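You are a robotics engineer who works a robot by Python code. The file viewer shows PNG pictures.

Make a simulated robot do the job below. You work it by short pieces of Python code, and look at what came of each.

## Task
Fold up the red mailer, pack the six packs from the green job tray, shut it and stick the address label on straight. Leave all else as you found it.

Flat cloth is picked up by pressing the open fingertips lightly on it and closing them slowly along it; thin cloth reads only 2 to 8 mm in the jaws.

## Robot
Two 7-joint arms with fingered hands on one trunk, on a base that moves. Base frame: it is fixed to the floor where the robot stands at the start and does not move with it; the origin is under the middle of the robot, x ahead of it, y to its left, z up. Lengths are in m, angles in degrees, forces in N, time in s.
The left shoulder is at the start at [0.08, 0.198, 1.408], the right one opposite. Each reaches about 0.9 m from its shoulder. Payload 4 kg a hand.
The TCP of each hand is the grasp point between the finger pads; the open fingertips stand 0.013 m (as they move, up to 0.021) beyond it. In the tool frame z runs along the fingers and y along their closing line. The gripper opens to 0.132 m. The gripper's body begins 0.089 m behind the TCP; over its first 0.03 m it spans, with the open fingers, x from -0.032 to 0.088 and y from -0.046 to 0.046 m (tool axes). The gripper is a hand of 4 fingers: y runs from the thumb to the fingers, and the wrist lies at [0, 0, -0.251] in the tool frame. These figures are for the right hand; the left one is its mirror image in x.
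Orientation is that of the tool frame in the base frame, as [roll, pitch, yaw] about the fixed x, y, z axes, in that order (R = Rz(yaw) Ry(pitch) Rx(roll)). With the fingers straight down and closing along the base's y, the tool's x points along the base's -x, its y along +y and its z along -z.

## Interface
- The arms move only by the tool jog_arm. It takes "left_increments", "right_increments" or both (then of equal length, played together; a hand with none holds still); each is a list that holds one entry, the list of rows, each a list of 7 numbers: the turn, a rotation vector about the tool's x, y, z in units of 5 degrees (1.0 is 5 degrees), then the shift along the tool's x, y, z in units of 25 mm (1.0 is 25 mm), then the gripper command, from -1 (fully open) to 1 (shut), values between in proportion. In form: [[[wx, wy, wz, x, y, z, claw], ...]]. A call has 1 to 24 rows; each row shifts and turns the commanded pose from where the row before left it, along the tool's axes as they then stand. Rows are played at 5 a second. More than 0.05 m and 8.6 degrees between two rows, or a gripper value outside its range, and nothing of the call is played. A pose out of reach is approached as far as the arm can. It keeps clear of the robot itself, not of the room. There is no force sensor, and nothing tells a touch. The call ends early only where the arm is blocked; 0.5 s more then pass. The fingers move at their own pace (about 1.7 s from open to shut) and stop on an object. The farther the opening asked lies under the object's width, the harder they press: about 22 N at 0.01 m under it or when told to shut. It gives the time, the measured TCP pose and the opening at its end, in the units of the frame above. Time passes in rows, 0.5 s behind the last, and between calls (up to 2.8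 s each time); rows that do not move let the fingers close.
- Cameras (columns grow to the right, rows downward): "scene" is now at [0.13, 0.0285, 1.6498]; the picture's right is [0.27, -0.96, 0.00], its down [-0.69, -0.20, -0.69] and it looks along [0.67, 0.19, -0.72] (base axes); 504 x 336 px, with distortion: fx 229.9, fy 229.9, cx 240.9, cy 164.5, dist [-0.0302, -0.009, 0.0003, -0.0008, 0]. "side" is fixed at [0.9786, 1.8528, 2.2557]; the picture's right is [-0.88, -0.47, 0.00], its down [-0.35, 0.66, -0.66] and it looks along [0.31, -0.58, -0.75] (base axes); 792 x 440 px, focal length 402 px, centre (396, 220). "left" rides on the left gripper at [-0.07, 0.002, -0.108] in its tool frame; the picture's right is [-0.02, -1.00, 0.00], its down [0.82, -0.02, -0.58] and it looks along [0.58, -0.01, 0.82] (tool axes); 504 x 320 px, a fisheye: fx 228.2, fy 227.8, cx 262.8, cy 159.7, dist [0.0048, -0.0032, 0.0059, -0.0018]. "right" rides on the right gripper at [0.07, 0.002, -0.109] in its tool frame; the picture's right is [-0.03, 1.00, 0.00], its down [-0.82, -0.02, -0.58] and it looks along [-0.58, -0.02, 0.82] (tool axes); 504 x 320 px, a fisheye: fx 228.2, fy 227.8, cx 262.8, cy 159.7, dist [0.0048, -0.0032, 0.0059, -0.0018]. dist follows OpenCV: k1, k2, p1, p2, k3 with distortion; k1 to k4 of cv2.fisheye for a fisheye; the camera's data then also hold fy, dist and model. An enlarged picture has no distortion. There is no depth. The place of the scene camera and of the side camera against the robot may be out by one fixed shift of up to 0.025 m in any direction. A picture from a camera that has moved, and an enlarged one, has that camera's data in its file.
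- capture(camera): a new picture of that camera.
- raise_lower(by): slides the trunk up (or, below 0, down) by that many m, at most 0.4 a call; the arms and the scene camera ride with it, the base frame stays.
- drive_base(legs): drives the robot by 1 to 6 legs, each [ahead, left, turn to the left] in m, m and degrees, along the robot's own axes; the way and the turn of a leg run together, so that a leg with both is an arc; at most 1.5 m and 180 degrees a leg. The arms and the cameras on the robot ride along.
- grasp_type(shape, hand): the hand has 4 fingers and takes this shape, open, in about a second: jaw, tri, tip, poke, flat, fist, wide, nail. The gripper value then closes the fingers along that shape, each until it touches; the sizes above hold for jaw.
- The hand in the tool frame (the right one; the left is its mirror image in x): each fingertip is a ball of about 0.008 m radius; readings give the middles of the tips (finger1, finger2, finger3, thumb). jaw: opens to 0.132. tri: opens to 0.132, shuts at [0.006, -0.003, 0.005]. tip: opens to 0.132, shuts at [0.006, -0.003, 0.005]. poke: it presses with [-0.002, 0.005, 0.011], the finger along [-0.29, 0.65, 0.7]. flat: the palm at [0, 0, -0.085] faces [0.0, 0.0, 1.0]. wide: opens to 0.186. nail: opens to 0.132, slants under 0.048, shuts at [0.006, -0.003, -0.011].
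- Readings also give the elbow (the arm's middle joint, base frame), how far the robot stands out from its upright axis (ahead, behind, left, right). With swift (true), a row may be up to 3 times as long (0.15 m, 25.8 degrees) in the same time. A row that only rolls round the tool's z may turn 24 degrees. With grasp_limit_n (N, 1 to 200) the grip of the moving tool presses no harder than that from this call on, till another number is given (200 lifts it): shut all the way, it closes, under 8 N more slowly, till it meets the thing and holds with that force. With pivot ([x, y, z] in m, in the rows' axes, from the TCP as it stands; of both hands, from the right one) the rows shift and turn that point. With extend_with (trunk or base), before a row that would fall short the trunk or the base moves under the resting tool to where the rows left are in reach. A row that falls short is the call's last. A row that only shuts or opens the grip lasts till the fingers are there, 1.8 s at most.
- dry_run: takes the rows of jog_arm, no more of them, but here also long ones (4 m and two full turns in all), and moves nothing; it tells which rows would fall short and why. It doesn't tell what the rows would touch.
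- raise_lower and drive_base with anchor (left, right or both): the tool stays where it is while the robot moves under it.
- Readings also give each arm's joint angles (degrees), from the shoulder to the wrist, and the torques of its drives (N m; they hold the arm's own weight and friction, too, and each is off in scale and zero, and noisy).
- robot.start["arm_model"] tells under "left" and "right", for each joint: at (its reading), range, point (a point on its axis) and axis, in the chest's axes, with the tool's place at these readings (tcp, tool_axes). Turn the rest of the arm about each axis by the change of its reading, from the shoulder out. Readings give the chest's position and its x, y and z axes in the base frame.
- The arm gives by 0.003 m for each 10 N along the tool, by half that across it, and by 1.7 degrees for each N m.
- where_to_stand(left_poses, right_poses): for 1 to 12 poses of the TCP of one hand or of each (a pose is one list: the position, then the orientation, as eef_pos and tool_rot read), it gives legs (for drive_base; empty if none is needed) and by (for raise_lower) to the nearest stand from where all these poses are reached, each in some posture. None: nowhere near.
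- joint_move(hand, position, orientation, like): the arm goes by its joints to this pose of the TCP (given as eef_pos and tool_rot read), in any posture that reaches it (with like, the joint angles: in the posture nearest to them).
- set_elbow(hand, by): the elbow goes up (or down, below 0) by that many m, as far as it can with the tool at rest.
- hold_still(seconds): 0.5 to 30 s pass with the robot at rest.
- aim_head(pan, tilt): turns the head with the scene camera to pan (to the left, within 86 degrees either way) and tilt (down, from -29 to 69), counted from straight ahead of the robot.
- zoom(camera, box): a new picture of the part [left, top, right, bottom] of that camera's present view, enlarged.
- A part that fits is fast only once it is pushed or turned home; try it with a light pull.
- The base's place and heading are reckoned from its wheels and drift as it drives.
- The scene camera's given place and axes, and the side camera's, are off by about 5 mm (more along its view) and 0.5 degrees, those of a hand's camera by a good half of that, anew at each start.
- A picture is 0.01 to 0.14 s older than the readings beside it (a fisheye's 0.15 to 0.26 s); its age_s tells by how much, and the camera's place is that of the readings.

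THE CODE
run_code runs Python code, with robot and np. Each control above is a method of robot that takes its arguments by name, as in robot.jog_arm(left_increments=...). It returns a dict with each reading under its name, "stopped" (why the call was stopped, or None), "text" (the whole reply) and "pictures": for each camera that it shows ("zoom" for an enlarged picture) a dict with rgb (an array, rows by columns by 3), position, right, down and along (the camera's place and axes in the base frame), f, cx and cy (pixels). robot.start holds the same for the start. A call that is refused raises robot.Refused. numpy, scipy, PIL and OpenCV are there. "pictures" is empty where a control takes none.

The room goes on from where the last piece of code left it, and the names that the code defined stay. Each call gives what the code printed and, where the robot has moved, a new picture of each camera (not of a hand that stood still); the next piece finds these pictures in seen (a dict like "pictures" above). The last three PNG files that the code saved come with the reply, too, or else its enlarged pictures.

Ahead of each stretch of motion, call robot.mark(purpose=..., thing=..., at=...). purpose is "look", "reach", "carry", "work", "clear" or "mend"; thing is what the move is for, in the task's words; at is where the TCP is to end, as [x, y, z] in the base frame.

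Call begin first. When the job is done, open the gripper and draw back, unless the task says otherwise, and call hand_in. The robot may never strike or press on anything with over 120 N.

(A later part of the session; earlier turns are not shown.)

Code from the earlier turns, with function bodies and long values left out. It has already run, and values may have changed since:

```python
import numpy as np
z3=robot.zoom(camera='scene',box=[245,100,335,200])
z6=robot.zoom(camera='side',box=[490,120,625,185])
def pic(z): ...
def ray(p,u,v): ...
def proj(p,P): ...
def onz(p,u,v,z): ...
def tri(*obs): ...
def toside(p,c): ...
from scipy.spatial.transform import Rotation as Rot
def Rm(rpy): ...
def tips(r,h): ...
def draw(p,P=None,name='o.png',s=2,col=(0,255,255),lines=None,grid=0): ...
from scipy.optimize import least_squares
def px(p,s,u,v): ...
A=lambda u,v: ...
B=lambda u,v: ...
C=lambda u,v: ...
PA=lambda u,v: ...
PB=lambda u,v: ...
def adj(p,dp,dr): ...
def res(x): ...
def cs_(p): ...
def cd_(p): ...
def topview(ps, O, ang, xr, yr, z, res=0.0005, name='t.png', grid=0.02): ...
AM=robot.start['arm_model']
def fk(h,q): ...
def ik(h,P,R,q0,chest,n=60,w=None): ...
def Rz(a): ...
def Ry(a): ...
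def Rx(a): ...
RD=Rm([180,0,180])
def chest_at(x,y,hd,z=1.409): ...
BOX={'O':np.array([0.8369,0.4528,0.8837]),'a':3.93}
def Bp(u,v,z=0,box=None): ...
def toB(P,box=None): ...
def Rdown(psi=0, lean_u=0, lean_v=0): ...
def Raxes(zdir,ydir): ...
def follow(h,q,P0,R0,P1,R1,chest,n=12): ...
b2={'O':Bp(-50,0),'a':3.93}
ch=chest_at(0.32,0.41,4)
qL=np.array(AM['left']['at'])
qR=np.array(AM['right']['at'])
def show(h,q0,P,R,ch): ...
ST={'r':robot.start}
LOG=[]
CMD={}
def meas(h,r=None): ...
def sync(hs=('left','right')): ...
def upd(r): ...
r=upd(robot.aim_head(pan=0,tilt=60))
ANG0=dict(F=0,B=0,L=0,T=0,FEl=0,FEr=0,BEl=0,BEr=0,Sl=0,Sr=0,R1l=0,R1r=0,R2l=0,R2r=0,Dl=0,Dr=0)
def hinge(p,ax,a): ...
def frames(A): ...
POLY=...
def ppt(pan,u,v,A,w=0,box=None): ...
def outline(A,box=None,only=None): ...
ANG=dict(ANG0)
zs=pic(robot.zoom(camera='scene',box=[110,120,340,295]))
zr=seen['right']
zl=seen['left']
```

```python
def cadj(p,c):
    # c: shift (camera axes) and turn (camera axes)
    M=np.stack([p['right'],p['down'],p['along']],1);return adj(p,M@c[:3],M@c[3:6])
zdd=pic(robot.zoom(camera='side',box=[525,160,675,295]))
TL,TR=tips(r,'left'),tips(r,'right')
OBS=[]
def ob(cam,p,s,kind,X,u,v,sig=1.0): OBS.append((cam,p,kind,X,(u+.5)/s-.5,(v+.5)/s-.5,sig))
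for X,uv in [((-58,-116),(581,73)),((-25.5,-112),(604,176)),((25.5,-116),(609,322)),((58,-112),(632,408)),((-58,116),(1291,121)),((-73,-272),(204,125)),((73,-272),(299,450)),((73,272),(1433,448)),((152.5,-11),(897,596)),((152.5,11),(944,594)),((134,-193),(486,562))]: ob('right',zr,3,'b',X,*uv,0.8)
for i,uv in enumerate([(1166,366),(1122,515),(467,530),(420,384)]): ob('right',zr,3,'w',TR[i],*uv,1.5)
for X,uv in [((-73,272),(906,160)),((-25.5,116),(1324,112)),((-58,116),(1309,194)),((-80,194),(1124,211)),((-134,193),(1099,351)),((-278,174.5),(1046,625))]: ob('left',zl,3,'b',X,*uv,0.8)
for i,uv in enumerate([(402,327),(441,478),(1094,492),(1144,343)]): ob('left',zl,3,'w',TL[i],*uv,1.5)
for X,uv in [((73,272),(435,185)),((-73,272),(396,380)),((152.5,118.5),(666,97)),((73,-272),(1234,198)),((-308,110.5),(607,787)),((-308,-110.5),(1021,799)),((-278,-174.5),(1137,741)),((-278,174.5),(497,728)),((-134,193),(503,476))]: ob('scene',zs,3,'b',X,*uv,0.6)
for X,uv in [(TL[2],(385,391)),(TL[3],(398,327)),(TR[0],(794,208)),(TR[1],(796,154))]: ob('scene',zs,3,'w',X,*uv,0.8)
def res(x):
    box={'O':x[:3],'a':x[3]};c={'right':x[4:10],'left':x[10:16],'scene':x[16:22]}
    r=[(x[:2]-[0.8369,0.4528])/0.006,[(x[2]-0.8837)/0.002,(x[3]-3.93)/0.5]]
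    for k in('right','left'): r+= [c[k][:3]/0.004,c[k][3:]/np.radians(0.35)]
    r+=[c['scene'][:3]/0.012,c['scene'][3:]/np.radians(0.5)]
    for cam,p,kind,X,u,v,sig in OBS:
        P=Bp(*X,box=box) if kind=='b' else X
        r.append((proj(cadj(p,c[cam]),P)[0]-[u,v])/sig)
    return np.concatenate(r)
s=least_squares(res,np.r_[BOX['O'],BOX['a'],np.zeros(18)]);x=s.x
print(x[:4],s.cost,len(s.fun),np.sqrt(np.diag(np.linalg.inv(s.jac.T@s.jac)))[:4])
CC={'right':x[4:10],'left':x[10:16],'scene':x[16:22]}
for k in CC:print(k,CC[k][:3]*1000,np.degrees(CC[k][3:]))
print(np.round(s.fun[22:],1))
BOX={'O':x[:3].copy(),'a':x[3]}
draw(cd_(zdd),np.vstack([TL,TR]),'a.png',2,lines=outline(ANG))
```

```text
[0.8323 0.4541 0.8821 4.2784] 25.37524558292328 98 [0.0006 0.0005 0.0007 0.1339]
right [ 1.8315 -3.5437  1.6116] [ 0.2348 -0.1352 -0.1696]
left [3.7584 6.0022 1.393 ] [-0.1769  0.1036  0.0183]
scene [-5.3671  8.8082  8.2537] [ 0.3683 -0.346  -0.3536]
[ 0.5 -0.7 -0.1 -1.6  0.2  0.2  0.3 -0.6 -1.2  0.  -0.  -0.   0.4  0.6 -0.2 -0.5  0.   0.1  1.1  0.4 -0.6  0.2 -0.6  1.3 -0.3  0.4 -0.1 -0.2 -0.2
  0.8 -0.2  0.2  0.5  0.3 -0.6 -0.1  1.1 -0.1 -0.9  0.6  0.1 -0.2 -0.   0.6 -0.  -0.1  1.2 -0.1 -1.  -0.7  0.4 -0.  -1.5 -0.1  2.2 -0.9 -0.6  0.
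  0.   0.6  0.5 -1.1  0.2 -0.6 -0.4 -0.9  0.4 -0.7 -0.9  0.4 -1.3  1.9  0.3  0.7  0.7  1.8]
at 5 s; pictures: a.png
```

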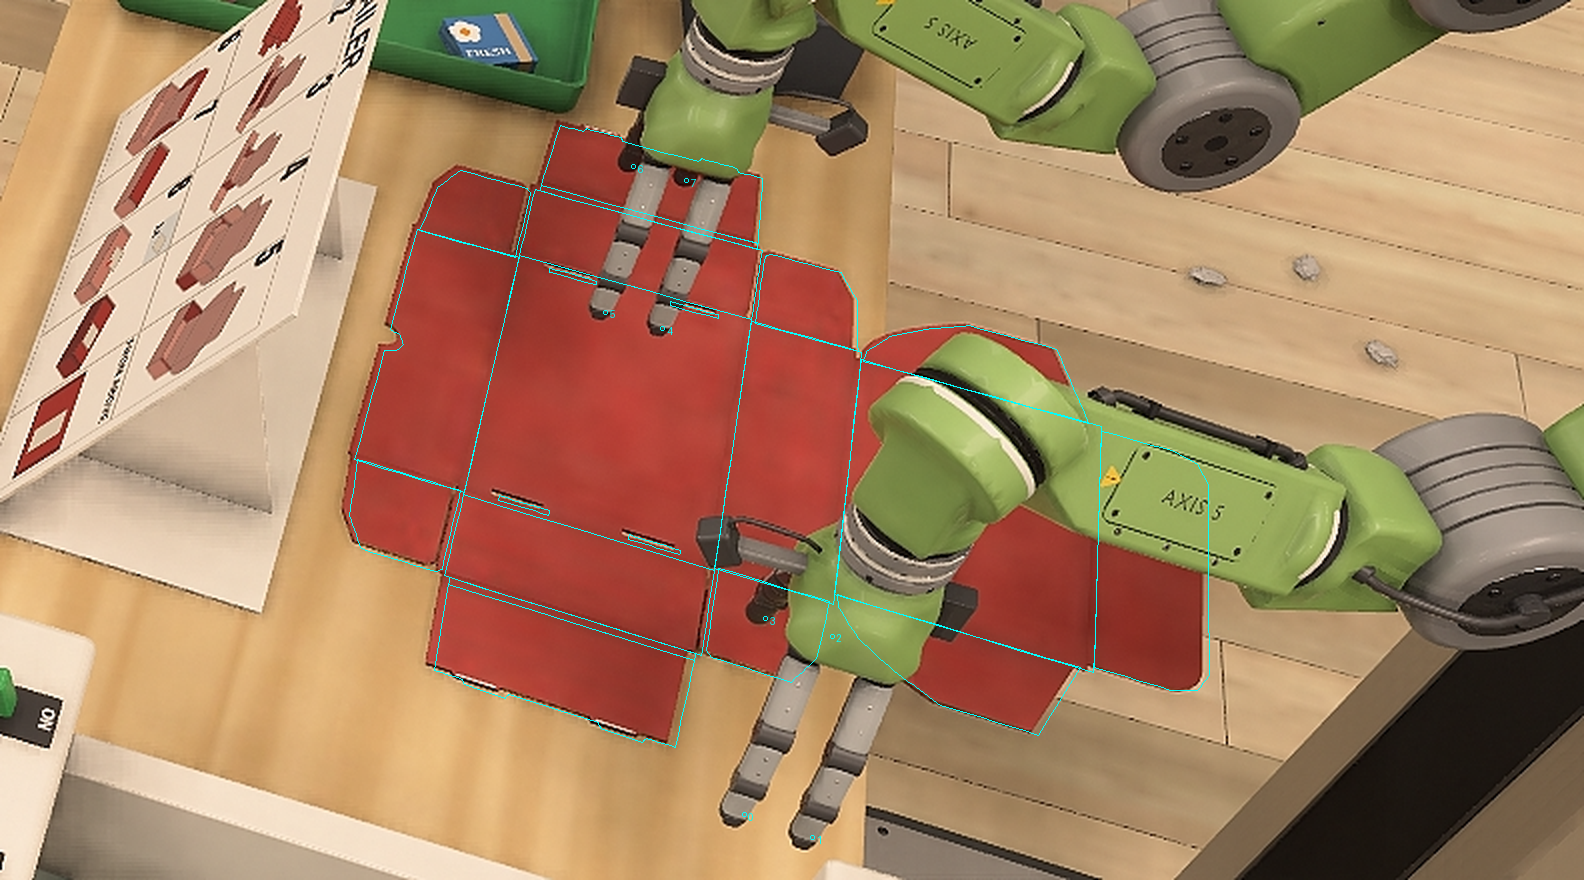

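```python
W2O={'a':BOX['a']-3.93,'p0':np.array([0.8369,0.4528,0.8837]),'p1':BOX['O'].copy()}
def w2o(P): return W2O['p1']+(np.array(P)-W2O['p0'])@Rz(W2O['a']).T
def fix(cam,p):
    if cam=='side':
        q=cd_(p);R=Rz(W2O['a']);q['position']=w2o(q['position'])
        for k in('right','down','along'):q[k]=R@q[k]
        return q
    return cadj(p,CC[cam])
def Z(cam,box): return fix(cam,pic(robot.zoom(camera=cam,box=box)))
def cap(cam): return fix(cam,robot.capture(camera=cam)['pictures'][cam])
# label box top corners
Sx=cs_(pic(z3));Dx=cd_(pic(z6))
for a,b in(((215,171),(541,248)),((271,171),(535,192)),((219,235),(685,268)),((197,252),(719,290)),((197,287),(686,355))):
    print(tri((Sx,)+a,(Dx,)+b))
OBST={'table':([0.982,0.342,0.861],6.6,[0.308,0.545,0.02]),'machine':([0.86,1.40,0.5],6.6,[0.29,0.503,0.525]),
'card':([1.11,0.534,1.013],5,[0.06,0.212,0.133]),'cardbase':([1.11,0.534,0.883],5,[0.1,0.212,0.002]),
'label':([0.80,0.02,0.935],6.6,[0.055,0.055,0.056]),'tray':([1.115,0.035,0.899],6.6,[0.175,0.165,0.018])}
def sdbox(P,o):
    c,a,hs=o;q=np.abs((P-w2o(c))@Rz(a+W2O['a']))-np.array(hs)
    return np.linalg.norm(np.maximum(q,0),axis=1)+np.minimum(q.max(1),0)
def handsph(h,wd):
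    S=[];t=wd/2+0.008
    for sx in(1,-1):
        for sy in(1,-1):
            for y,z,rr in((t,0.005,.008),(t+0.001,-0.012,.01),(t+0.003,-0.028,.011),(0.5*t+0.024,-0.05,.011),(0.25*t+0.027,-0.07,.011)): S.append([sx*.018,sy*y,z,rr])
            S.append([sx*.012,sy*.022,-0.11,0.026])
    S+=[[0,0,-.15,.045],[0,0,-.2,.045],[0,0,-.25,.06],[.072,0,-.112,.02],[.05,0,-.115,.01],[-.04,0,-.125,.018]]
    S=np.array(S)
    if h=='left':S[:,0]*=-1
    return S
from matplotlib.path import Path as MPath
def sdpanels(P,A,box=None):
    q=toB(P,box);Fm=frames(A);out={}
    for k,poly in POLY.items():
        l=(np.c_[q,np.ones(len(q))]@np.linalg.inv(Fm[k]).T)[:,:3];pp=np.array(poly,float)
        ins=MPath(np.vstack([pp,pp[:1]])).contains_points(l[:,:2]);dm=np.full(len(q),1e9)
        for a,b in zip(pp,np.roll(pp,-1,0)):
            t=np.clip((l[:,:2]-a)@(b-a)/((b-a)@(b-a)),0,1);dm=np.minimum(dm,np.linalg.norm(l[:,:2]-a-t[:,None]*(b-a),axis=1))
        dm[ins]=0;out[k]=(np.hypot(dm,l[:,2]+1)-1)/1000
    return out
def chest_now():
    r=ST['r'];return np.array(r['chest position']),np.array(r['chest axes']).T
def g2w(g): return 0.132*(1-g)/2
def w2g(w,full=0.132): return float(np.clip(1-2*w/full,-1,1))
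def spheres(h,P,R,g,q=None):
    S=handsph(h,g2w(g));X=P+S[:,:3]@R.T;rr=S[:,3];nm=['fing']*len(S)
    for i in range(len(S)):
        if S[i,2]<-0.1: nm[i]='body'
        if S[i,2]>0: nm[i]='tip'
    if q is not None:
        ch=chest_now();pts=fk(h,q)[2]@ch[1].T+ch[0]
        ex=[(pts[5]+(pts[4]-pts[5])*t,0.045) for t in(.25,.5,.75,1)]+[(pts[3],.068),((pts[3]+pts[2])/2,.055),(pts[2],.07)]
        X=np.vstack([X,[e[0] for e in ex]]);rr=np.r_[rr,[e[1] for e in ex]];nm+=['arm']*len(ex)
    return X,rr,np.array(nm)
def check(paths,A=None,box=None,lim=0.025,As=None):
    qs={h:np.array(ST['r'][h+'_joint angles']) for h in('left','right')};ch=chest_now();worst={}
    n=len(next(iter(paths.values())))
    for i in range(n):
        sp={}
        for h in('left','right'):
            P,R,g=paths[h][i] if h in paths else CMD[h]
            if h in paths:
                qs[h],e,a,_=ik(h,P,R,qs[h],ch)
                if e>0.002 or a>1: worst.setdefault((h,'IK'),(-e,i))
            sp[h]=spheres(h,P,R,g,qs[h]);X,rr,nm=sp[h]
            if h not in paths and As is None: continue
            D={k:sdbox(X,o) for k,o in OBST.items()};D.update(sdpanels(X,As[i] if As else (A or ANG),box))
            for k,d in D.items():
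                for part in set(nm):
                    m=(d-rr)[nm==part].min()
                    if m<lim and m<worst.get((h,part,k),(9,))[0]:worst[(h,part,k)]=(m,i)
        d=np.linalg.norm(sp['left'][0][:,None]-sp['right'][0][None],axis=2)-sp['left'][1][:,None]-sp['right'][1][None]
        if d.min()<lim and d.min()<worst.get(('self',),(9,))[0]:worst[('self',)]=(d.min(),i)
    print(n,'rows;',', '.join('%s %.0f@%d'%('/'.join(k),v[0]*1000,v[1]) for k,v in sorted(worst.items(),key=lambda t:t[1][0])),{h:np.round(qs[h]) for h in paths})
from scipy.interpolate import PchipInterpolator
from scipy.spatial.transform import RotationSpline,Slerp
def path(h,wps,start=None):
    # wps: (P,R,g,rows); smooth through the points
    s=start or CMD[h];Ps=[s[0]];Rs=[s[1]];gs=[s[2]];ts=[0]
    for P,R,g,n in wps:
        Ps.append(Ps[-1] if P is None else np.array(P,float));Rs.append(Rs[-1] if R is None else R);gs.append(gs[-1] if g is None else g);ts.append(ts[-1]+n)
    t=np.arange(1,ts[-1]+1);Pi=PchipInterpolator(ts,np.array(Ps))(t);Ri=Slerp(ts,Rot.from_matrix(np.array(Rs)))(t).as_matrix();gi=np.interp(t,ts,gs)
    return [(Pi[i],Ri[i],float(gi[i])) for i in range(len(t))]
def torows(h,pa,start=None):
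    P,R,_=start or CMD[h];rows=[]
    for P1,R1,g in pa:
        w=np.degrees(Rot.from_matrix(R.T@R1).as_rotvec());t=R.T@(P1-P)
        rows.append([float(a) for a in np.r_[w/5,t/0.025,np.clip(g,-1,1)]]);P,R=P1,R1
    return rows
def lims(rows):
    a=np.array(rows);return np.linalg.norm(a[:,:3],axis=1).max()*5,np.linalg.norm(a[:,3:6],axis=1).max()*0.025
def pad(paths):
    n=max(len(p) for p in paths.values())
    return {h:list(p)+[p[-1]]*(n-len(p)) for h,p in paths.items()}
def dry(paths):
    paths=pad(paths);n=len(next(iter(paths.values())));idx=list(range(n)) if n<=24 else sorted(set(np.round(np.linspace(0,n-1,24)).astype(int)))
    print({h:np.round(lims(torows(h,p)),3) for h,p in paths.items()})
    r=robot.dry_run(**{h+'_increments':[torows(h,[p[i] for i in idx])] for h,p in paths.items()});print(r['text'][:900])
def stat(hs=('left','right')):
    r=ST['r']
    for h in hs:
        P,R=meas(h);e=(P-CMD[h][0])@Rz(BOX['a'])*1000;a=np.degrees(Rot.from_matrix(R@CMD[h][1].T).as_rotvec())@Rz(BOX['a'])
        print(h,'B',np.round(toB(P),1),'err',np.round(e,1),np.round(a,1),'w',r[h+'_gripper_width'],'q',r[h+'_joint angles'],'elb',np.round(toB(r[h+'_elbow'])))
def run(paths,**kw):
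    paths=pad(paths);n=len(next(iter(paths.values())));k=int(np.ceil(n/24));sz=int(np.ceil(n/k))
    for h,p in paths.items():
        a,d=lims(torows(h,p));assert kw.get('swift') or (a<=8.55 and d<=0.0498),(h,a,d)
    for i in range(0,n,sz):
        r=upd(robot.jog_arm(**{h+'_increments':[torows(h,p[i:i+sz])] for h,p in paths.items()},**kw))
        for h,p in paths.items(): CMD[h]=list(p[min(i+sz,n)-1])
        if r['stopped']:
            print('STOPPED',i,r['stopped']);print(r['text'][:600]);break
    stat(tuple(paths));return r
yw=np.radians(25);zg=np.array([np.sin(yw),-np.cos(yw),0]);Rg=Raxes(zg,[0,0,1]);print('camera dir',-Rg[:,0])
G=np.array([-218,90,-1.0])
R0=CMD['left'][1]
Rmid=Rdown(-90,-12,40)
pL=path('left',[(Bp(-270,275,85),Rmid,-0.3,13),(Bp(*(G-135*zg)),Rg,w2g(0.05),13)])
check({'left':pL});dry({'left':pL})
```

```text
(array([0.8858, 0.0775, 0.9554]), [0.0013238889466978087, 0.001323888946697734])
(array([0.9049, 0.0056, 0.9566]), [0.0014695073263833005, 0.0014695073263833053])
(array([0.774 , 0.053 , 0.9564]), [0.0007607348623264929, 0.0007607348623265721])
(array([0.7431, 0.0727, 0.9562]), [0.0039379650326028005, 0.003937965032602724])
(array([0.7442, 0.0677, 0.8842]), [0.0002641101982919175, 0.00026411019829180953])
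Traceback (most recent call last):
  File "code14", line 32, in <module>
    from matplotlib.path import Path as MPath
ModuleNotFoundError: No module named 'matplotlib'
at 5 s; pictures: none, as the robot has not moved
```

```python
OBST['label']=([0.812,0.033,0.918],14,[0.062,0.052,0.039])
def inpoly(p,pp):
    ins=np.zeros(len(p),bool)
    for a,b in zip(pp,np.roll(pp,-1,0)):
        if a[1]!=b[1]: ins^=((a[1]>p[:,1])!=(b[1]>p[:,1]))&(p[:,0]<(b[0]-a[0])*(p[:,1]-a[1])/(b[1]-a[1])+a[0])
    return ins
def sdpanels(P,A,box=None):
    q=toB(P,box);Fm=frames(A);out={}
    for k,poly in POLY.items():
        l=(np.c_[q,np.ones(len(q))]@np.linalg.inv(Fm[k]).T)[:,:3];pp=np.array(poly,float)
        ins=inpoly(l[:,:2],pp);dm=np.full(len(q),1e9)
        for a,b in zip(pp,np.roll(pp,-1,0)):
            t=np.clip((l[:,:2]-a)@(b-a)/((b-a)@(b-a)),0,1);dm=np.minimum(dm,np.linalg.norm(l[:,:2]-a-t[:,None]*(b-a),axis=1))
        dm[ins]=0;out[k]=(np.hypot(dm,l[:,2]+1)-1)/1000
    return out
def chest_now():
    r=ST['r'];return np.array(r['chest position']),np.array(r['chest axes']).T
def g2w(g): return 0.132*(1-g)/2
def w2g(w,full=0.132): return float(np.clip(1-2*w/full,-1,1))
def spheres(h,P,R,g,q=None):
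    S=handsph(h,g2w(g));X=P+S[:,:3]@R.T;rr=S[:,3];nm=['fing']*len(S)
    for i in range(len(S)):
        if S[i,2]<-0.1: nm[i]='body'
        if S[i,2]>0: nm[i]='tip'
    if q is not None:
        ch=chest_now();pts=fk(h,q)[2]@ch[1].T+ch[0]
        ex=[(pts[5]+(pts[4]-pts[5])*t,0.045) for t in(.25,.5,.75,1)]+[(pts[3],.068),((pts[3]+pts[2])/2,.055),(pts[2],.07)]
        X=np.vstack([X,[e[0] for e in ex]]);rr=np.r_[rr,[e[1] for e in ex]];nm+=['arm']*len(ex)
    return X,rr,np.array(nm)
def check(paths,A=None,box=None,lim=0.02,As=None):
    paths=pad(paths)
    qs={h:np.array(ST['r'][h+'_joint angles']) for h in('left','right')};ch=chest_now();worst={}
    n=len(next(iter(paths.values())))
    for i in range(n):
        sp={}
        for h in('left','right'):
            P,R,g=paths[h][i] if h in paths else CMD[h]
            if h in paths:
                qs[h],e,a,_=ik(h,P,R,qs[h],ch)
                if e>0.002 or a>1: worst.setdefault((h,'IK'),(-e,i))
            sp[h]=spheres(h,P,R,g,qs[h]);X,rr,nm=sp[h]
            if h not in paths and As is None: continue
            D={k:sdbox(X,o) for k,o in OBST.items()};D.update(sdpanels(X,As[min(i,len(As)-1)] if As else (A or ANG),box))
            for k,d in D.items():
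                for part in set(nm):
                    m=(d-rr)[nm==part].min()
                    if m<(lim if part in('arm','body') else lim*0.4) and m<worst.get((h,part,k),(9,))[0]:worst[(h,part,k)]=(m,i)
        d=np.linalg.norm(sp['left'][0][:,None]-sp['right'][0][None],axis=2)-sp['left'][1][:,None]-sp['right'][1][None]
        if d.min()<lim and d.min()<worst.get(('self',),(9,))[0]:worst[('self',)]=(d.min(),i)
    print(n,'rows;',', '.join('%s %.0f@%d'%('/'.join(k),v[0]*1000,v[1]) for k,v in sorted(worst.items(),key=lambda t:t[1][0])),{h:np.round(qs[h]) for h in paths})
from scipy.interpolate import PchipInterpolator
from scipy.spatial.transform import RotationSpline,Slerp
def path(h,wps,start=None):
    # wps: (P,R,g,rows); smooth through the points
    s=start or CMD[h];Ps=[s[0]];Rs=[s[1]];gs=[s[2]];ts=[0]
    for P,R,g,n in wps:
        Ps.append(Ps[-1] if P is None else np.array(P,float));Rs.append(Rs[-1] if R is None else R);gs.append(gs[-1] if g is None else g);ts.append(ts[-1]+n)
    t=np.arange(1,ts[-1]+1);Pi=PchipInterpolator(ts,np.array(Ps))(t);Ri=Slerp(ts,Rot.from_matrix(np.array(Rs)))(t).as_matrix();gi=np.interp(t,ts,gs)
    return [(Pi[i],Ri[i],float(gi[i])) for i in range(len(t))]
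def torows(h,pa,start=None):
    P,R,_=start or CMD[h];rows=[]
    for P1,R1,g in pa:
        w=np.degrees(Rot.from_matrix(R.T@R1).as_rotvec());t=R.T@(P1-P)
        rows.append([float(a) for a in np.r_[w/5,t/0.025,np.clip(g,-1,1)]]);P,R=P1,R1
    return rows
def lims(rows):
    a=np.array(rows);return np.linalg.norm(a[:,:3],axis=1).max()*5,np.linalg.norm(a[:,3:6],axis=1).max()*0.025
def pad(paths):
    n=max(len(p) for p in paths.values())
    return {h:list(p)+[p[-1]]*(n-len(p)) for h,p in paths.items()}
def dry(paths):
    paths=pad(paths);n=len(next(iter(paths.values())));idx=list(range(n)) if n<=24 else sorted(set(np.round(np.linspace(0,n-1,24)).astype(int)))
    print({h:np.round(lims(torows(h,p)),3) for h,p in paths.items()})
    r=robot.dry_run(**{h+'_increments':[torows(h,[p[i] for i in idx])] for h,p in paths.items()});print(r['text'][:900])
def stat(hs=('left','right')):
    r=ST['r']
    for h in hs:
        P,R=meas(h);e=(P-CMD[h][0])@Rz(BOX['a'])*1000;a=np.degrees(Rot.from_matrix(R@CMD[h][1].T).as_rotvec())@Rz(BOX['a'])
        print(h,'B',np.round(toB(P),1),'err',np.round(e,1),np.round(a,1),'w',r[h+'_gripper_width'],'q',r[h+'_joint angles'],'elb',np.round(toB(r[h+'_elbow'])))
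def run(paths,**kw):
    paths=pad(paths);n=len(next(iter(paths.values())));k=int(np.ceil(n/24));sz=int(np.ceil(n/k))
    for h,p in paths.items():
        a,d=lims(torows(h,p));assert kw.get('swift') or (a<=8.55 and d<=0.0498),(h,a,d)
    for i in range(0,n,sz):
        r=upd(robot.jog_arm(**{h+'_increments':[torows(h,p[i:i+sz])] for h,p in paths.items()},**kw))
        for h,p in paths.items(): CMD[h]=list(p[min(i+sz,n)-1])
        if r['stopped']:
            print('STOPPED',i,r['stopped']);print(r['text'][:600]);break
    stat(tuple(paths));return r
yw=np.radians(25);zg=np.array([np.sin(yw),-np.cos(yw),0]);Rg=Raxes(zg,[0,0,1]);print('camera dir',-Rg[:,0])
G=np.array([-218,90,-1.0])
Rmid=Rdown(-90,-12,40)
pL=path('left',[(Bp(-270,275,85),Rmid,-0.3,13),(Bp(*(G-135*zg)),Rg,w2g(0.05),13)])
check({'left':pL});dry({'left':pL})
```

```text
camera dir [-0.8723 -0.4891 -0.    ]
26 rows; left/IK -4@12 {'left': array([  76.,  -10.,   47.,    3.,  120., -163.,  -79.])}
{'left': array([7.821, 0.019])}
left hand would fall short: row 22, 23, 24 (row 22: joint 4, 6 at its end (1 is at the shoulder); short by 0.009 m and 6.0 degrees; another posture of the arm reaches the last pose; with extend_with the robot looks for a place from which the rows are in reach)
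left fingertips at the last pose, as now bent (base frame): [[0.529, 0.631, 0.955], [0.56, 0.649, 0.955], [0.56, 0.649, 0.807], [0.529, 0.632, 0.807]]
at 5 s; pictures: scene, side
```

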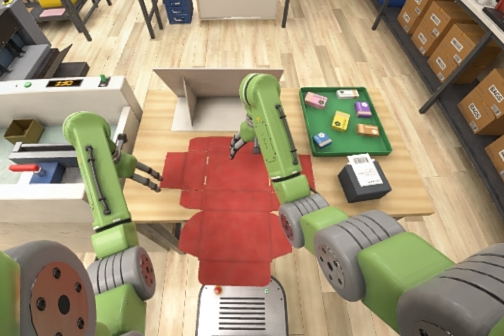

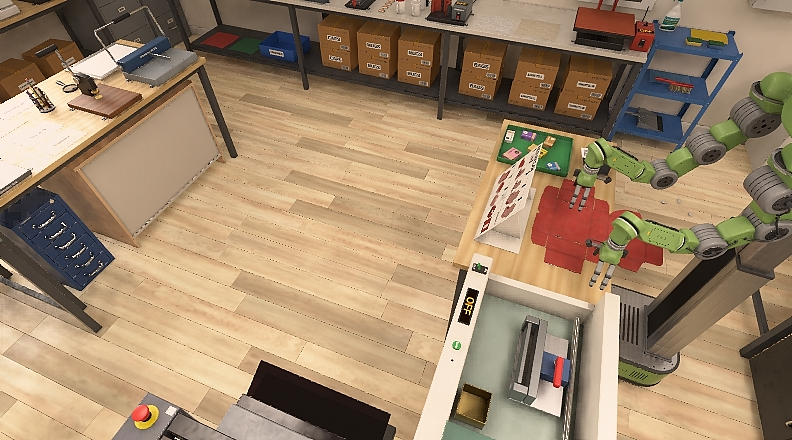

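```python
def ikbest(h,P,R,ch,sign,n=14,seed=0):
    rng=np.random.default_rng(seed);rg=np.array(AM[h]['range']);best=None
    for i in range(n):
        q0=rng.uniform(rg[:,0]*.7,rg[:,1]*.7);q0[0]=rng.uniform(-20,60);q0[5]=sign*rng.uniform(40,150);q0[4]=rng.uniform(20,150)
        q,e,a,pts=ik(h,P,R,q0,ch,n=50)
        if e<0.001 and a<0.5 and q[5]*sign>0:
            m=np.minimum(q-rg[:,0],rg[:,1]-q).min()
            if best is None or m>best[0]:best=(m,q)
    return best
ch=chest_now()
for yw_,G_ in((25,(-218,90)),(40,(-222,88)),(50,(-250,88))):
    zg=np.array([np.sin(np.radians(yw_)),-np.cos(np.radians(yw_)),0]);Rg=Raxes(zg,[0,0,1]);G=np.array([*G_,-1.0])
    for nm,P in(('pre',G-115*zg),('grip',G),('drag',G+[-50,0,0])):
        print(yw_,nm,[ (None if b is None else (round(b[0]),np.round(b[1]))) for b in (ikbest('left',Bp(*P),Rg,ch,sg) for sg in(-1,))])
```

```text
25 pre [None]
25 grip [(17, array([  53.,  -28.,   30.,   51.,  131., -147.,  -71.]))]
25 drag [(7, array([  67.,  -39.,   61.,   19.,  123., -157.,  -80.]))]
40 pre [None]
40 grip [(24, array([  64.,  -38.,   31.,   57.,  127., -140.,  -79.]))]
40 drag [(9, array([  88.,  -48.,   69.,   14.,  113., -155.,  -90.]))]
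50 pre [None]
50 grip [(13, array([  94.,  -53.,   66.,   22.,  113., -150.,  -92.]))]
50 drag [None]
at 5 s; pictures: none, as the robot has not moved
```

```python
def margin_scan(h,P,R,ch):
    # analytic: best wrist bend over the arm's free angle
    cp,cR=ch;m=AM[h];W=cR.T@(P-0.251*R[:,2]-cp);z=cR.T@R[:,2];sh=np.array(m['point'][1]);d=W-sh
    rho=np.hypot(d[0],d[1]);e=np.array([d[0],d[1],0])/rho;best=[]
    l1,l2=0.1678,0.1718
    for s in np.arange(-20,170,1.0):
        sr=np.radians(s);a3=np.radians(s-112.03+1.93);a5=np.radians(s-112.03+22.17)
        x=rho-0.1041*np.cos(a3)-0.2074*np.cos(a5);y=d[2]-0.1041*np.sin(a3)-0.2074*np.sin(a5)
        c=(x*x+y*y-l1*l1-l2*l2)/(2*l1*l2)
        if abs(c)>1:continue
        for sg in(1,-1):
            q3=sg*np.arccos(c);q2=np.arctan2(x,-y)-np.arctan2(l2*np.sin(q3),l1+l2*np.cos(q3));q2,q3=np.degrees([q2,q3]);q4=s-q2-q3
            if -64<q2<122 and -24<q3<93 and 4<q4<145:
                f=e*np.cos(a5)+np.array([0,0,np.sin(a5)]);best.append(np.degrees(np.arccos(f@z)))
    return (round(min(best)),round(max(best))) if best else None
print(margin_scan('left',CMD['left'][0],CMD['left'][1],ch), np.degrees(np.arccos(-np.array(AM['left']['axis'][4])@[0,0,-1])))
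for dx,dy in((0,0),(-0.08,0),(0,0.06)):
  c2=(ch[0]+Rz(4.3)@[dx,dy,0],ch[1]);print('stand',dx,dy)
  for tilt in(0,15,30,45,60):
    o=[]
    for yw_ in(0,15,30):
        t=np.radians(tilt);y_=np.radians(yw_)
        zg=np.array([np.sin(y_),-np.cos(y_)*np.cos(t),-np.cos(y_)*np.sin(t)]);Rg=Raxes(zg,[0,-np.sin(t),np.cos(t)])
        G=np.array([-240,110+35*np.cos(t),35*np.sin(t)])
        o.append([(lambda b:b and b[0])(margin_scan('left',Bp(*P),Rg,c2)) for P in(G+[0,50,-35*np.sin(t)],G,G+[-50,0,0],G+[50,0,100])])
    print(tilt,o)
```

```text
(108, 127) 112.16653839890108
stand 0 0
0 [[127, 124, 128, 127], [124, 120, 125, 120], [120, 117, 123, 114]]
15 [[122, 117, 121, 122], [117, 112, 117, 117], [112, 108, 116, 109]]
30 [[112, 112, 117, 121], [108, 107, 113, 112], [105, 104, 116, 105]]
45 [[107, 106, 111, 118], [101, 101, 110, 107], [98, 98, 112, 99]]
60 [[99, 101, 105, 114], [93, 92, 98, 102], [89, 82, 99, 88]]
stand -0.08 0
0 [[None, 111, 122, 121], [116, 113, 117, 112], [110, 106, 112, 102]]
15 [[116, 112, 116, 116], [110, 105, 109, 107], [103, 97, 104, 97]]
30 [[108, 105, 109, 113], [100, 98, 103, 104], [93, 90, 97, 92]]
45 [[101, 102, 105, 112], [94, 91, 96, 101], [84, 81, 90, 85]]
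60 [[96, 98, 98, 112], [84, 83, 88, 97], [74, 70, 76, 80]]
stand 0 0.06
0 [[123, 118, 122, 119], [119, 114, 120, 112], [115, 110, 119, 105]]
15 [[116, 110, 114, 116], [110, 105, 112, 108], [107, 102, 113, 101]]
30 [[108, 105, 109, 113], [104, 99, 110, 103], [100, 97, 114, 94]]
45 [[101, 98, 105, 109], [96, 91, 100, 98], [93, 83, 104, 84]]
60 [[94, 94, 96, 107], [85, 79, 80, 94], [75, 57, 62, 74]]
at 5 s; pictures: none, as the robot has not moved
```

```python
t=np.radians(30);y_=np.radians(18)
zg=np.array([np.sin(y_),-np.cos(y_)*np.cos(t),-np.cos(y_)*np.sin(t)]);Rg=Raxes(zg,[0,-np.sin(t),np.cos(t)]);print('cam',-Rg[:,0])
G=np.array([-243,110+36*np.cos(t),36*np.sin(t)-1])
Rmid=Slerp([0,1],Rot.from_matrix([Rdown(-178+90,0,0),Rdown(-88,-10,30)]))(1).as_matrix()
pL=path('left',[(Bp(-215,275,95),Rmid,-0.6,12),(Bp(*(G-65*zg)),Rg,w2g(0.09),12)])
pL+=path('left',[(Bp(*G),Rg,None,5)],start=pL[-1])
pR=path('right',[(Bp(5,-60,40),Rdown(90),w2g(0.014),14),(Bp(5,-60,16),None,None,4),(Bp(5,-60,11),None,None,4)])
check({'left':pL,'right':pR});dry({'left':pL,'right':pR})
```

```text
cam [-0.9284 -0.3378 -0.1545]
29 rows; right/tip/base -2@21, right/tip/table 1@21 {'left': array([  57.,  -53.,   65.,   59.,  105., -143.,  -80.]), 'right': array([-20.,  31., -16.,  89., 133., 129., -26.])}
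{'left': array([7.956, 0.013]), 'right': array([6.384, 0.007])}
left hand would fall short: row 10 (row 10: the arm would meet the robot's body; short by 0.007 m and 7.0 degrees; another posture of the arm reaches the last pose; with extend_with the robot looks for a place from which the rows are in reach)
left fingertips at the last pose, as now bent (base frame): [[0.568, 0.529, 0.958], [0.601, 0.541, 0.964], [0.596, 0.615, 0.836], [0.562, 0.603, 0.83]]
right fingertips at the last pose, as now bent (base frame): [[0.769, 0.37, 0.89], [0.766, 0.406, 0.89], [0.914, 0.417, 0.89], [0.917, 0.381, 0.89]]
at 5 s; pictures: scene, side
```

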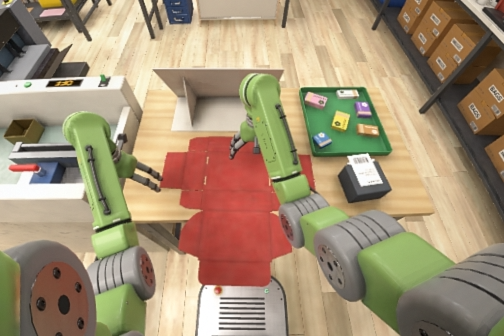

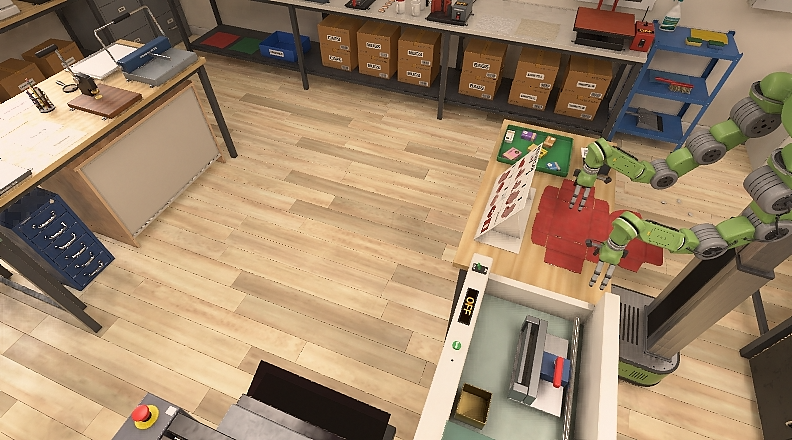

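```python
def dryq(paths):
    paths=pad(paths);n=len(next(iter(paths.values())));idx=list(range(n)) if n<=24 else sorted(set(np.round(np.linspace(0,n-1,24)).astype(int)))
    r=robot.dry_run(**{h+'_increments':[torows(h,[p[i] for i in idx])] for h,p in paths.items()})
    return ' | '.join(l[:170] for l in r['text'].split('\n') if 'fingertips' not in l)
def gripflap(tilt,yw_,A,u=-243,d=36):
    t=np.radians(tilt);y_=np.radians(yw_)
    zg=np.array([np.sin(y_),-np.cos(y_)*np.cos(t),-np.cos(y_)*np.sin(t)]);R=Rz(-BOX['a'])@Raxes(zg,[0,-np.sin(t),np.cos(t)])
    G=np.array([u,110+d*np.cos(t),d*np.sin(t)-1,1]);M=frames(A)['L']
    return Bp(*(M@G)[:3]),Rz(BOX['a'])@M[:3,:3]@R
def arcA(th,el): return dict(ANG0,B=th,L=el-th)
for tilt,yw_ in((30,18),(22,18),(22,10),(30,5),(38,0),(38,10)):
    P,R=gripflap(tilt,yw_,ANG0)
    Rmid=Slerp([0,1],Rot.from_matrix([Rdown(-88),Rdown(-88,-5,40)]))(1).as_matrix()
    pL=path('left',[(Bp(-225,280,50),Rmid,-0.6,8),(P-0.05*R[:,2],R,w2g(0.09),7),(P,R,None,2)])
    pL+=[gripflap(tilt,yw_,arcA(th,th*0.25))+(1,) for th in np.linspace(20,115,6)]
    print(tilt,yw_,dryq({'left':pL}))
```

```text
30 18 left hand would fall short: row 19, 20, 21, 22, 23 (row 19: the arm would meet the robot's body; short by 0.02 m and 3.0 degrees; another posture of the arm reaches the l
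22 18 left hand would fall short: row 19, 20, 21, 22, 23 (row 19: the arm would meet the robot's body; short by 0.011 m and 2.0 degrees; another posture of the arm reaches the 
22 10 left hand would fall short: row 18, 19, 20, 21, 22, 23 (row 18: the arm would meet the robot's body; short by 0.021 m and 3.0 degrees; another posture of the arm reaches 
30 5 left hand would fall short: row 16, 17, 18, 19, 20, 21, 22, 23 (row 16: the arm would meet the robot's body; short by 0.011 m and 0.0 degrees; another posture of the arm 
38 0 left hand would fall short: row 13, 14, 15, 16, 17, 18, 19, 20, 21, 22, 23 (row 13: the arm would meet the robot's body; short by 0.011 m and 8.0 degrees; another posture
38 10 left hand would fall short: row 15, 16, 17, 18, 19, 20, 21, 22, 23 (row 15: the arm would meet the robot's body; short by 0.013 m and 9.0 degrees; another posture of the
at 5 s; pictures: scene, side
```

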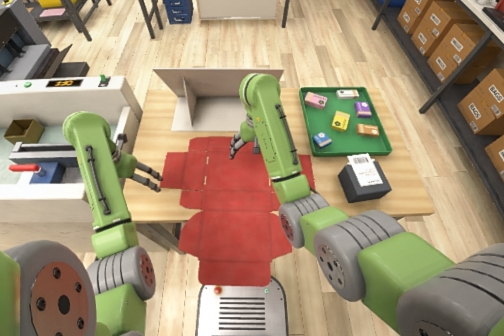

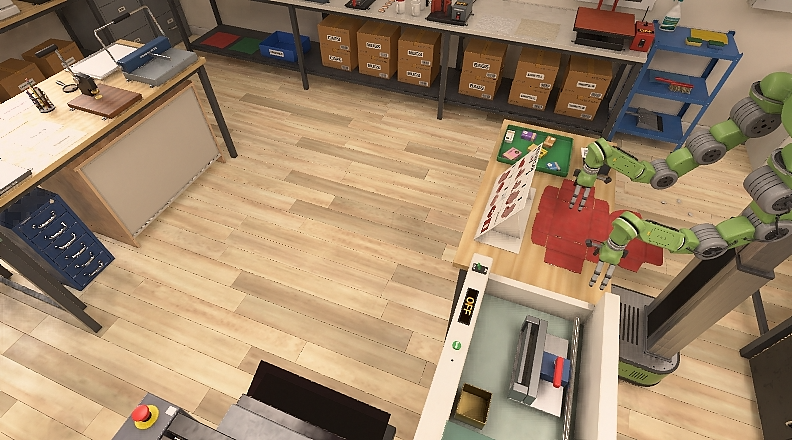

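```python
robot.mark(purpose='reach',thing='red mailer: base and front wall',at=list(Bp(-15,-45,12)))
r=upd(robot.grasp_type(shape='nail',hand='left'));print(r['left_gripper_width'],r['left_fingertips'])
pL=path('left',[(Bp(10,200,95),Rdown(-60,3,0),w2g(0.06),8),(Bp(75,100,60),Rdown(-90,8,0),w2g(0.042),7)])
pR=path('right',[(Bp(-15,-45,30),Rdown(0),w2g(0.03),9),(Bp(-15,-45,16),None,None,3),(Bp(-15,-45,11),None,None,3)])
check({'left':pL,'right':pR});d=dryq({'left':pL,'right':pR});print(d)
if 'short' not in d:
    r=run({'left':pL,'right':pR});print(r['left_fingertips'],r['right_fingertips'],r['right_joint torques'])
```

```text
0.1321 [[-0.0183, 0.0741, 0.005], [0.0184, 0.0746, 0.0056], [0.0182, -0.074, 0.005], [-0.0187, -0.0733, 0.0059]]
15 rows; right/tip/base -2@14, right/tip/table 1@14 {'left': array([  -8.,   31.,   21.,   44.,   49., -132.,   55.]), 'right': array([-23.,  28., -16.,  92., 132., 132.,  66.])}
every row is in reach
left B [76.8 99.3 61.5] err [ 1.8 -0.7  1.5] [ 0.  -0.1  0.2] w 0.0419 q [-8.0, 29.5, 25.2, 42.0, 49.2, -131.7, 55.9] elb [-198.  138.  311.]
right B [-15.5 -46.8  15.3] err [-0.5 -1.8  4.3] [0.  0.  0.1] w 0.0301 q [-22.8, 27.0, -14.2, 92.8, 130.6, 133.5, 64.0] elb [-296. -168.  221.]
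[[-0.0186, 0.0287, -0.0107], [0.0175, 0.0289, -0.0116], [0.0175, -0.0286, -0.0107], [-0.0184, -0.0291, -0.0107]] [[0.0183, 0.0224, 0.0052], [-0.0185, 0.0231, 0.005], [-0.0178, -0.0227, 0.0045], [0.0178, -0.0225, 0.0045]] [1.43, 8.97, 7.38, 4.1, -0.22, 0.0, 0.3]
at 10 s; pictures: scene, right, left, side
```

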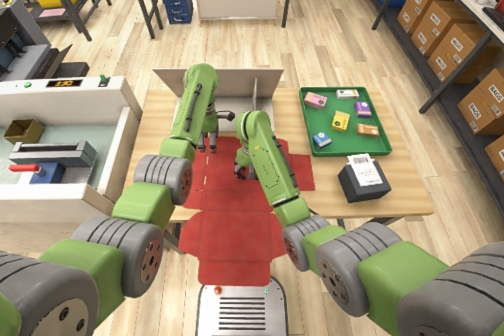

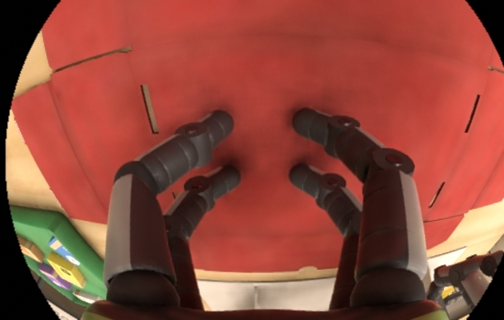

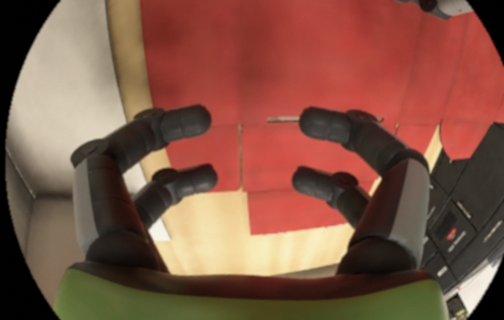

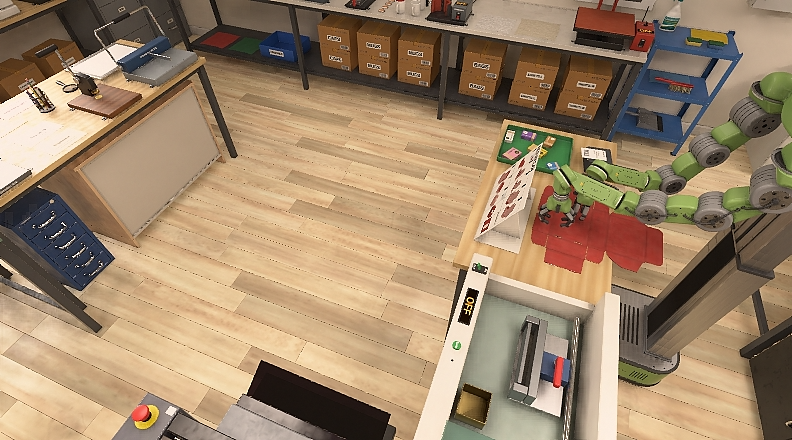

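```python
r=ST['r']
a=Z('side',[530,175,600,240]);draw(a,np.vstack([tips(r,'left'),tips(r,'right')]),'a.png',2,lines=outline(ANG,only=['base','F']))
b=Z('left',[60,60,440,300]);draw(b,tips(r,'left'),'b.png',3)
c=Z('right',[90,70,430,300]);draw(c,tips(r,'right'),'c.png',3)
print(b['rgb'].shape,c['rgb'].shape)
```

```text
(504, 504, 3) (504, 504, 3)
at 10 s; pictures: a.png, b.png, c.png
```

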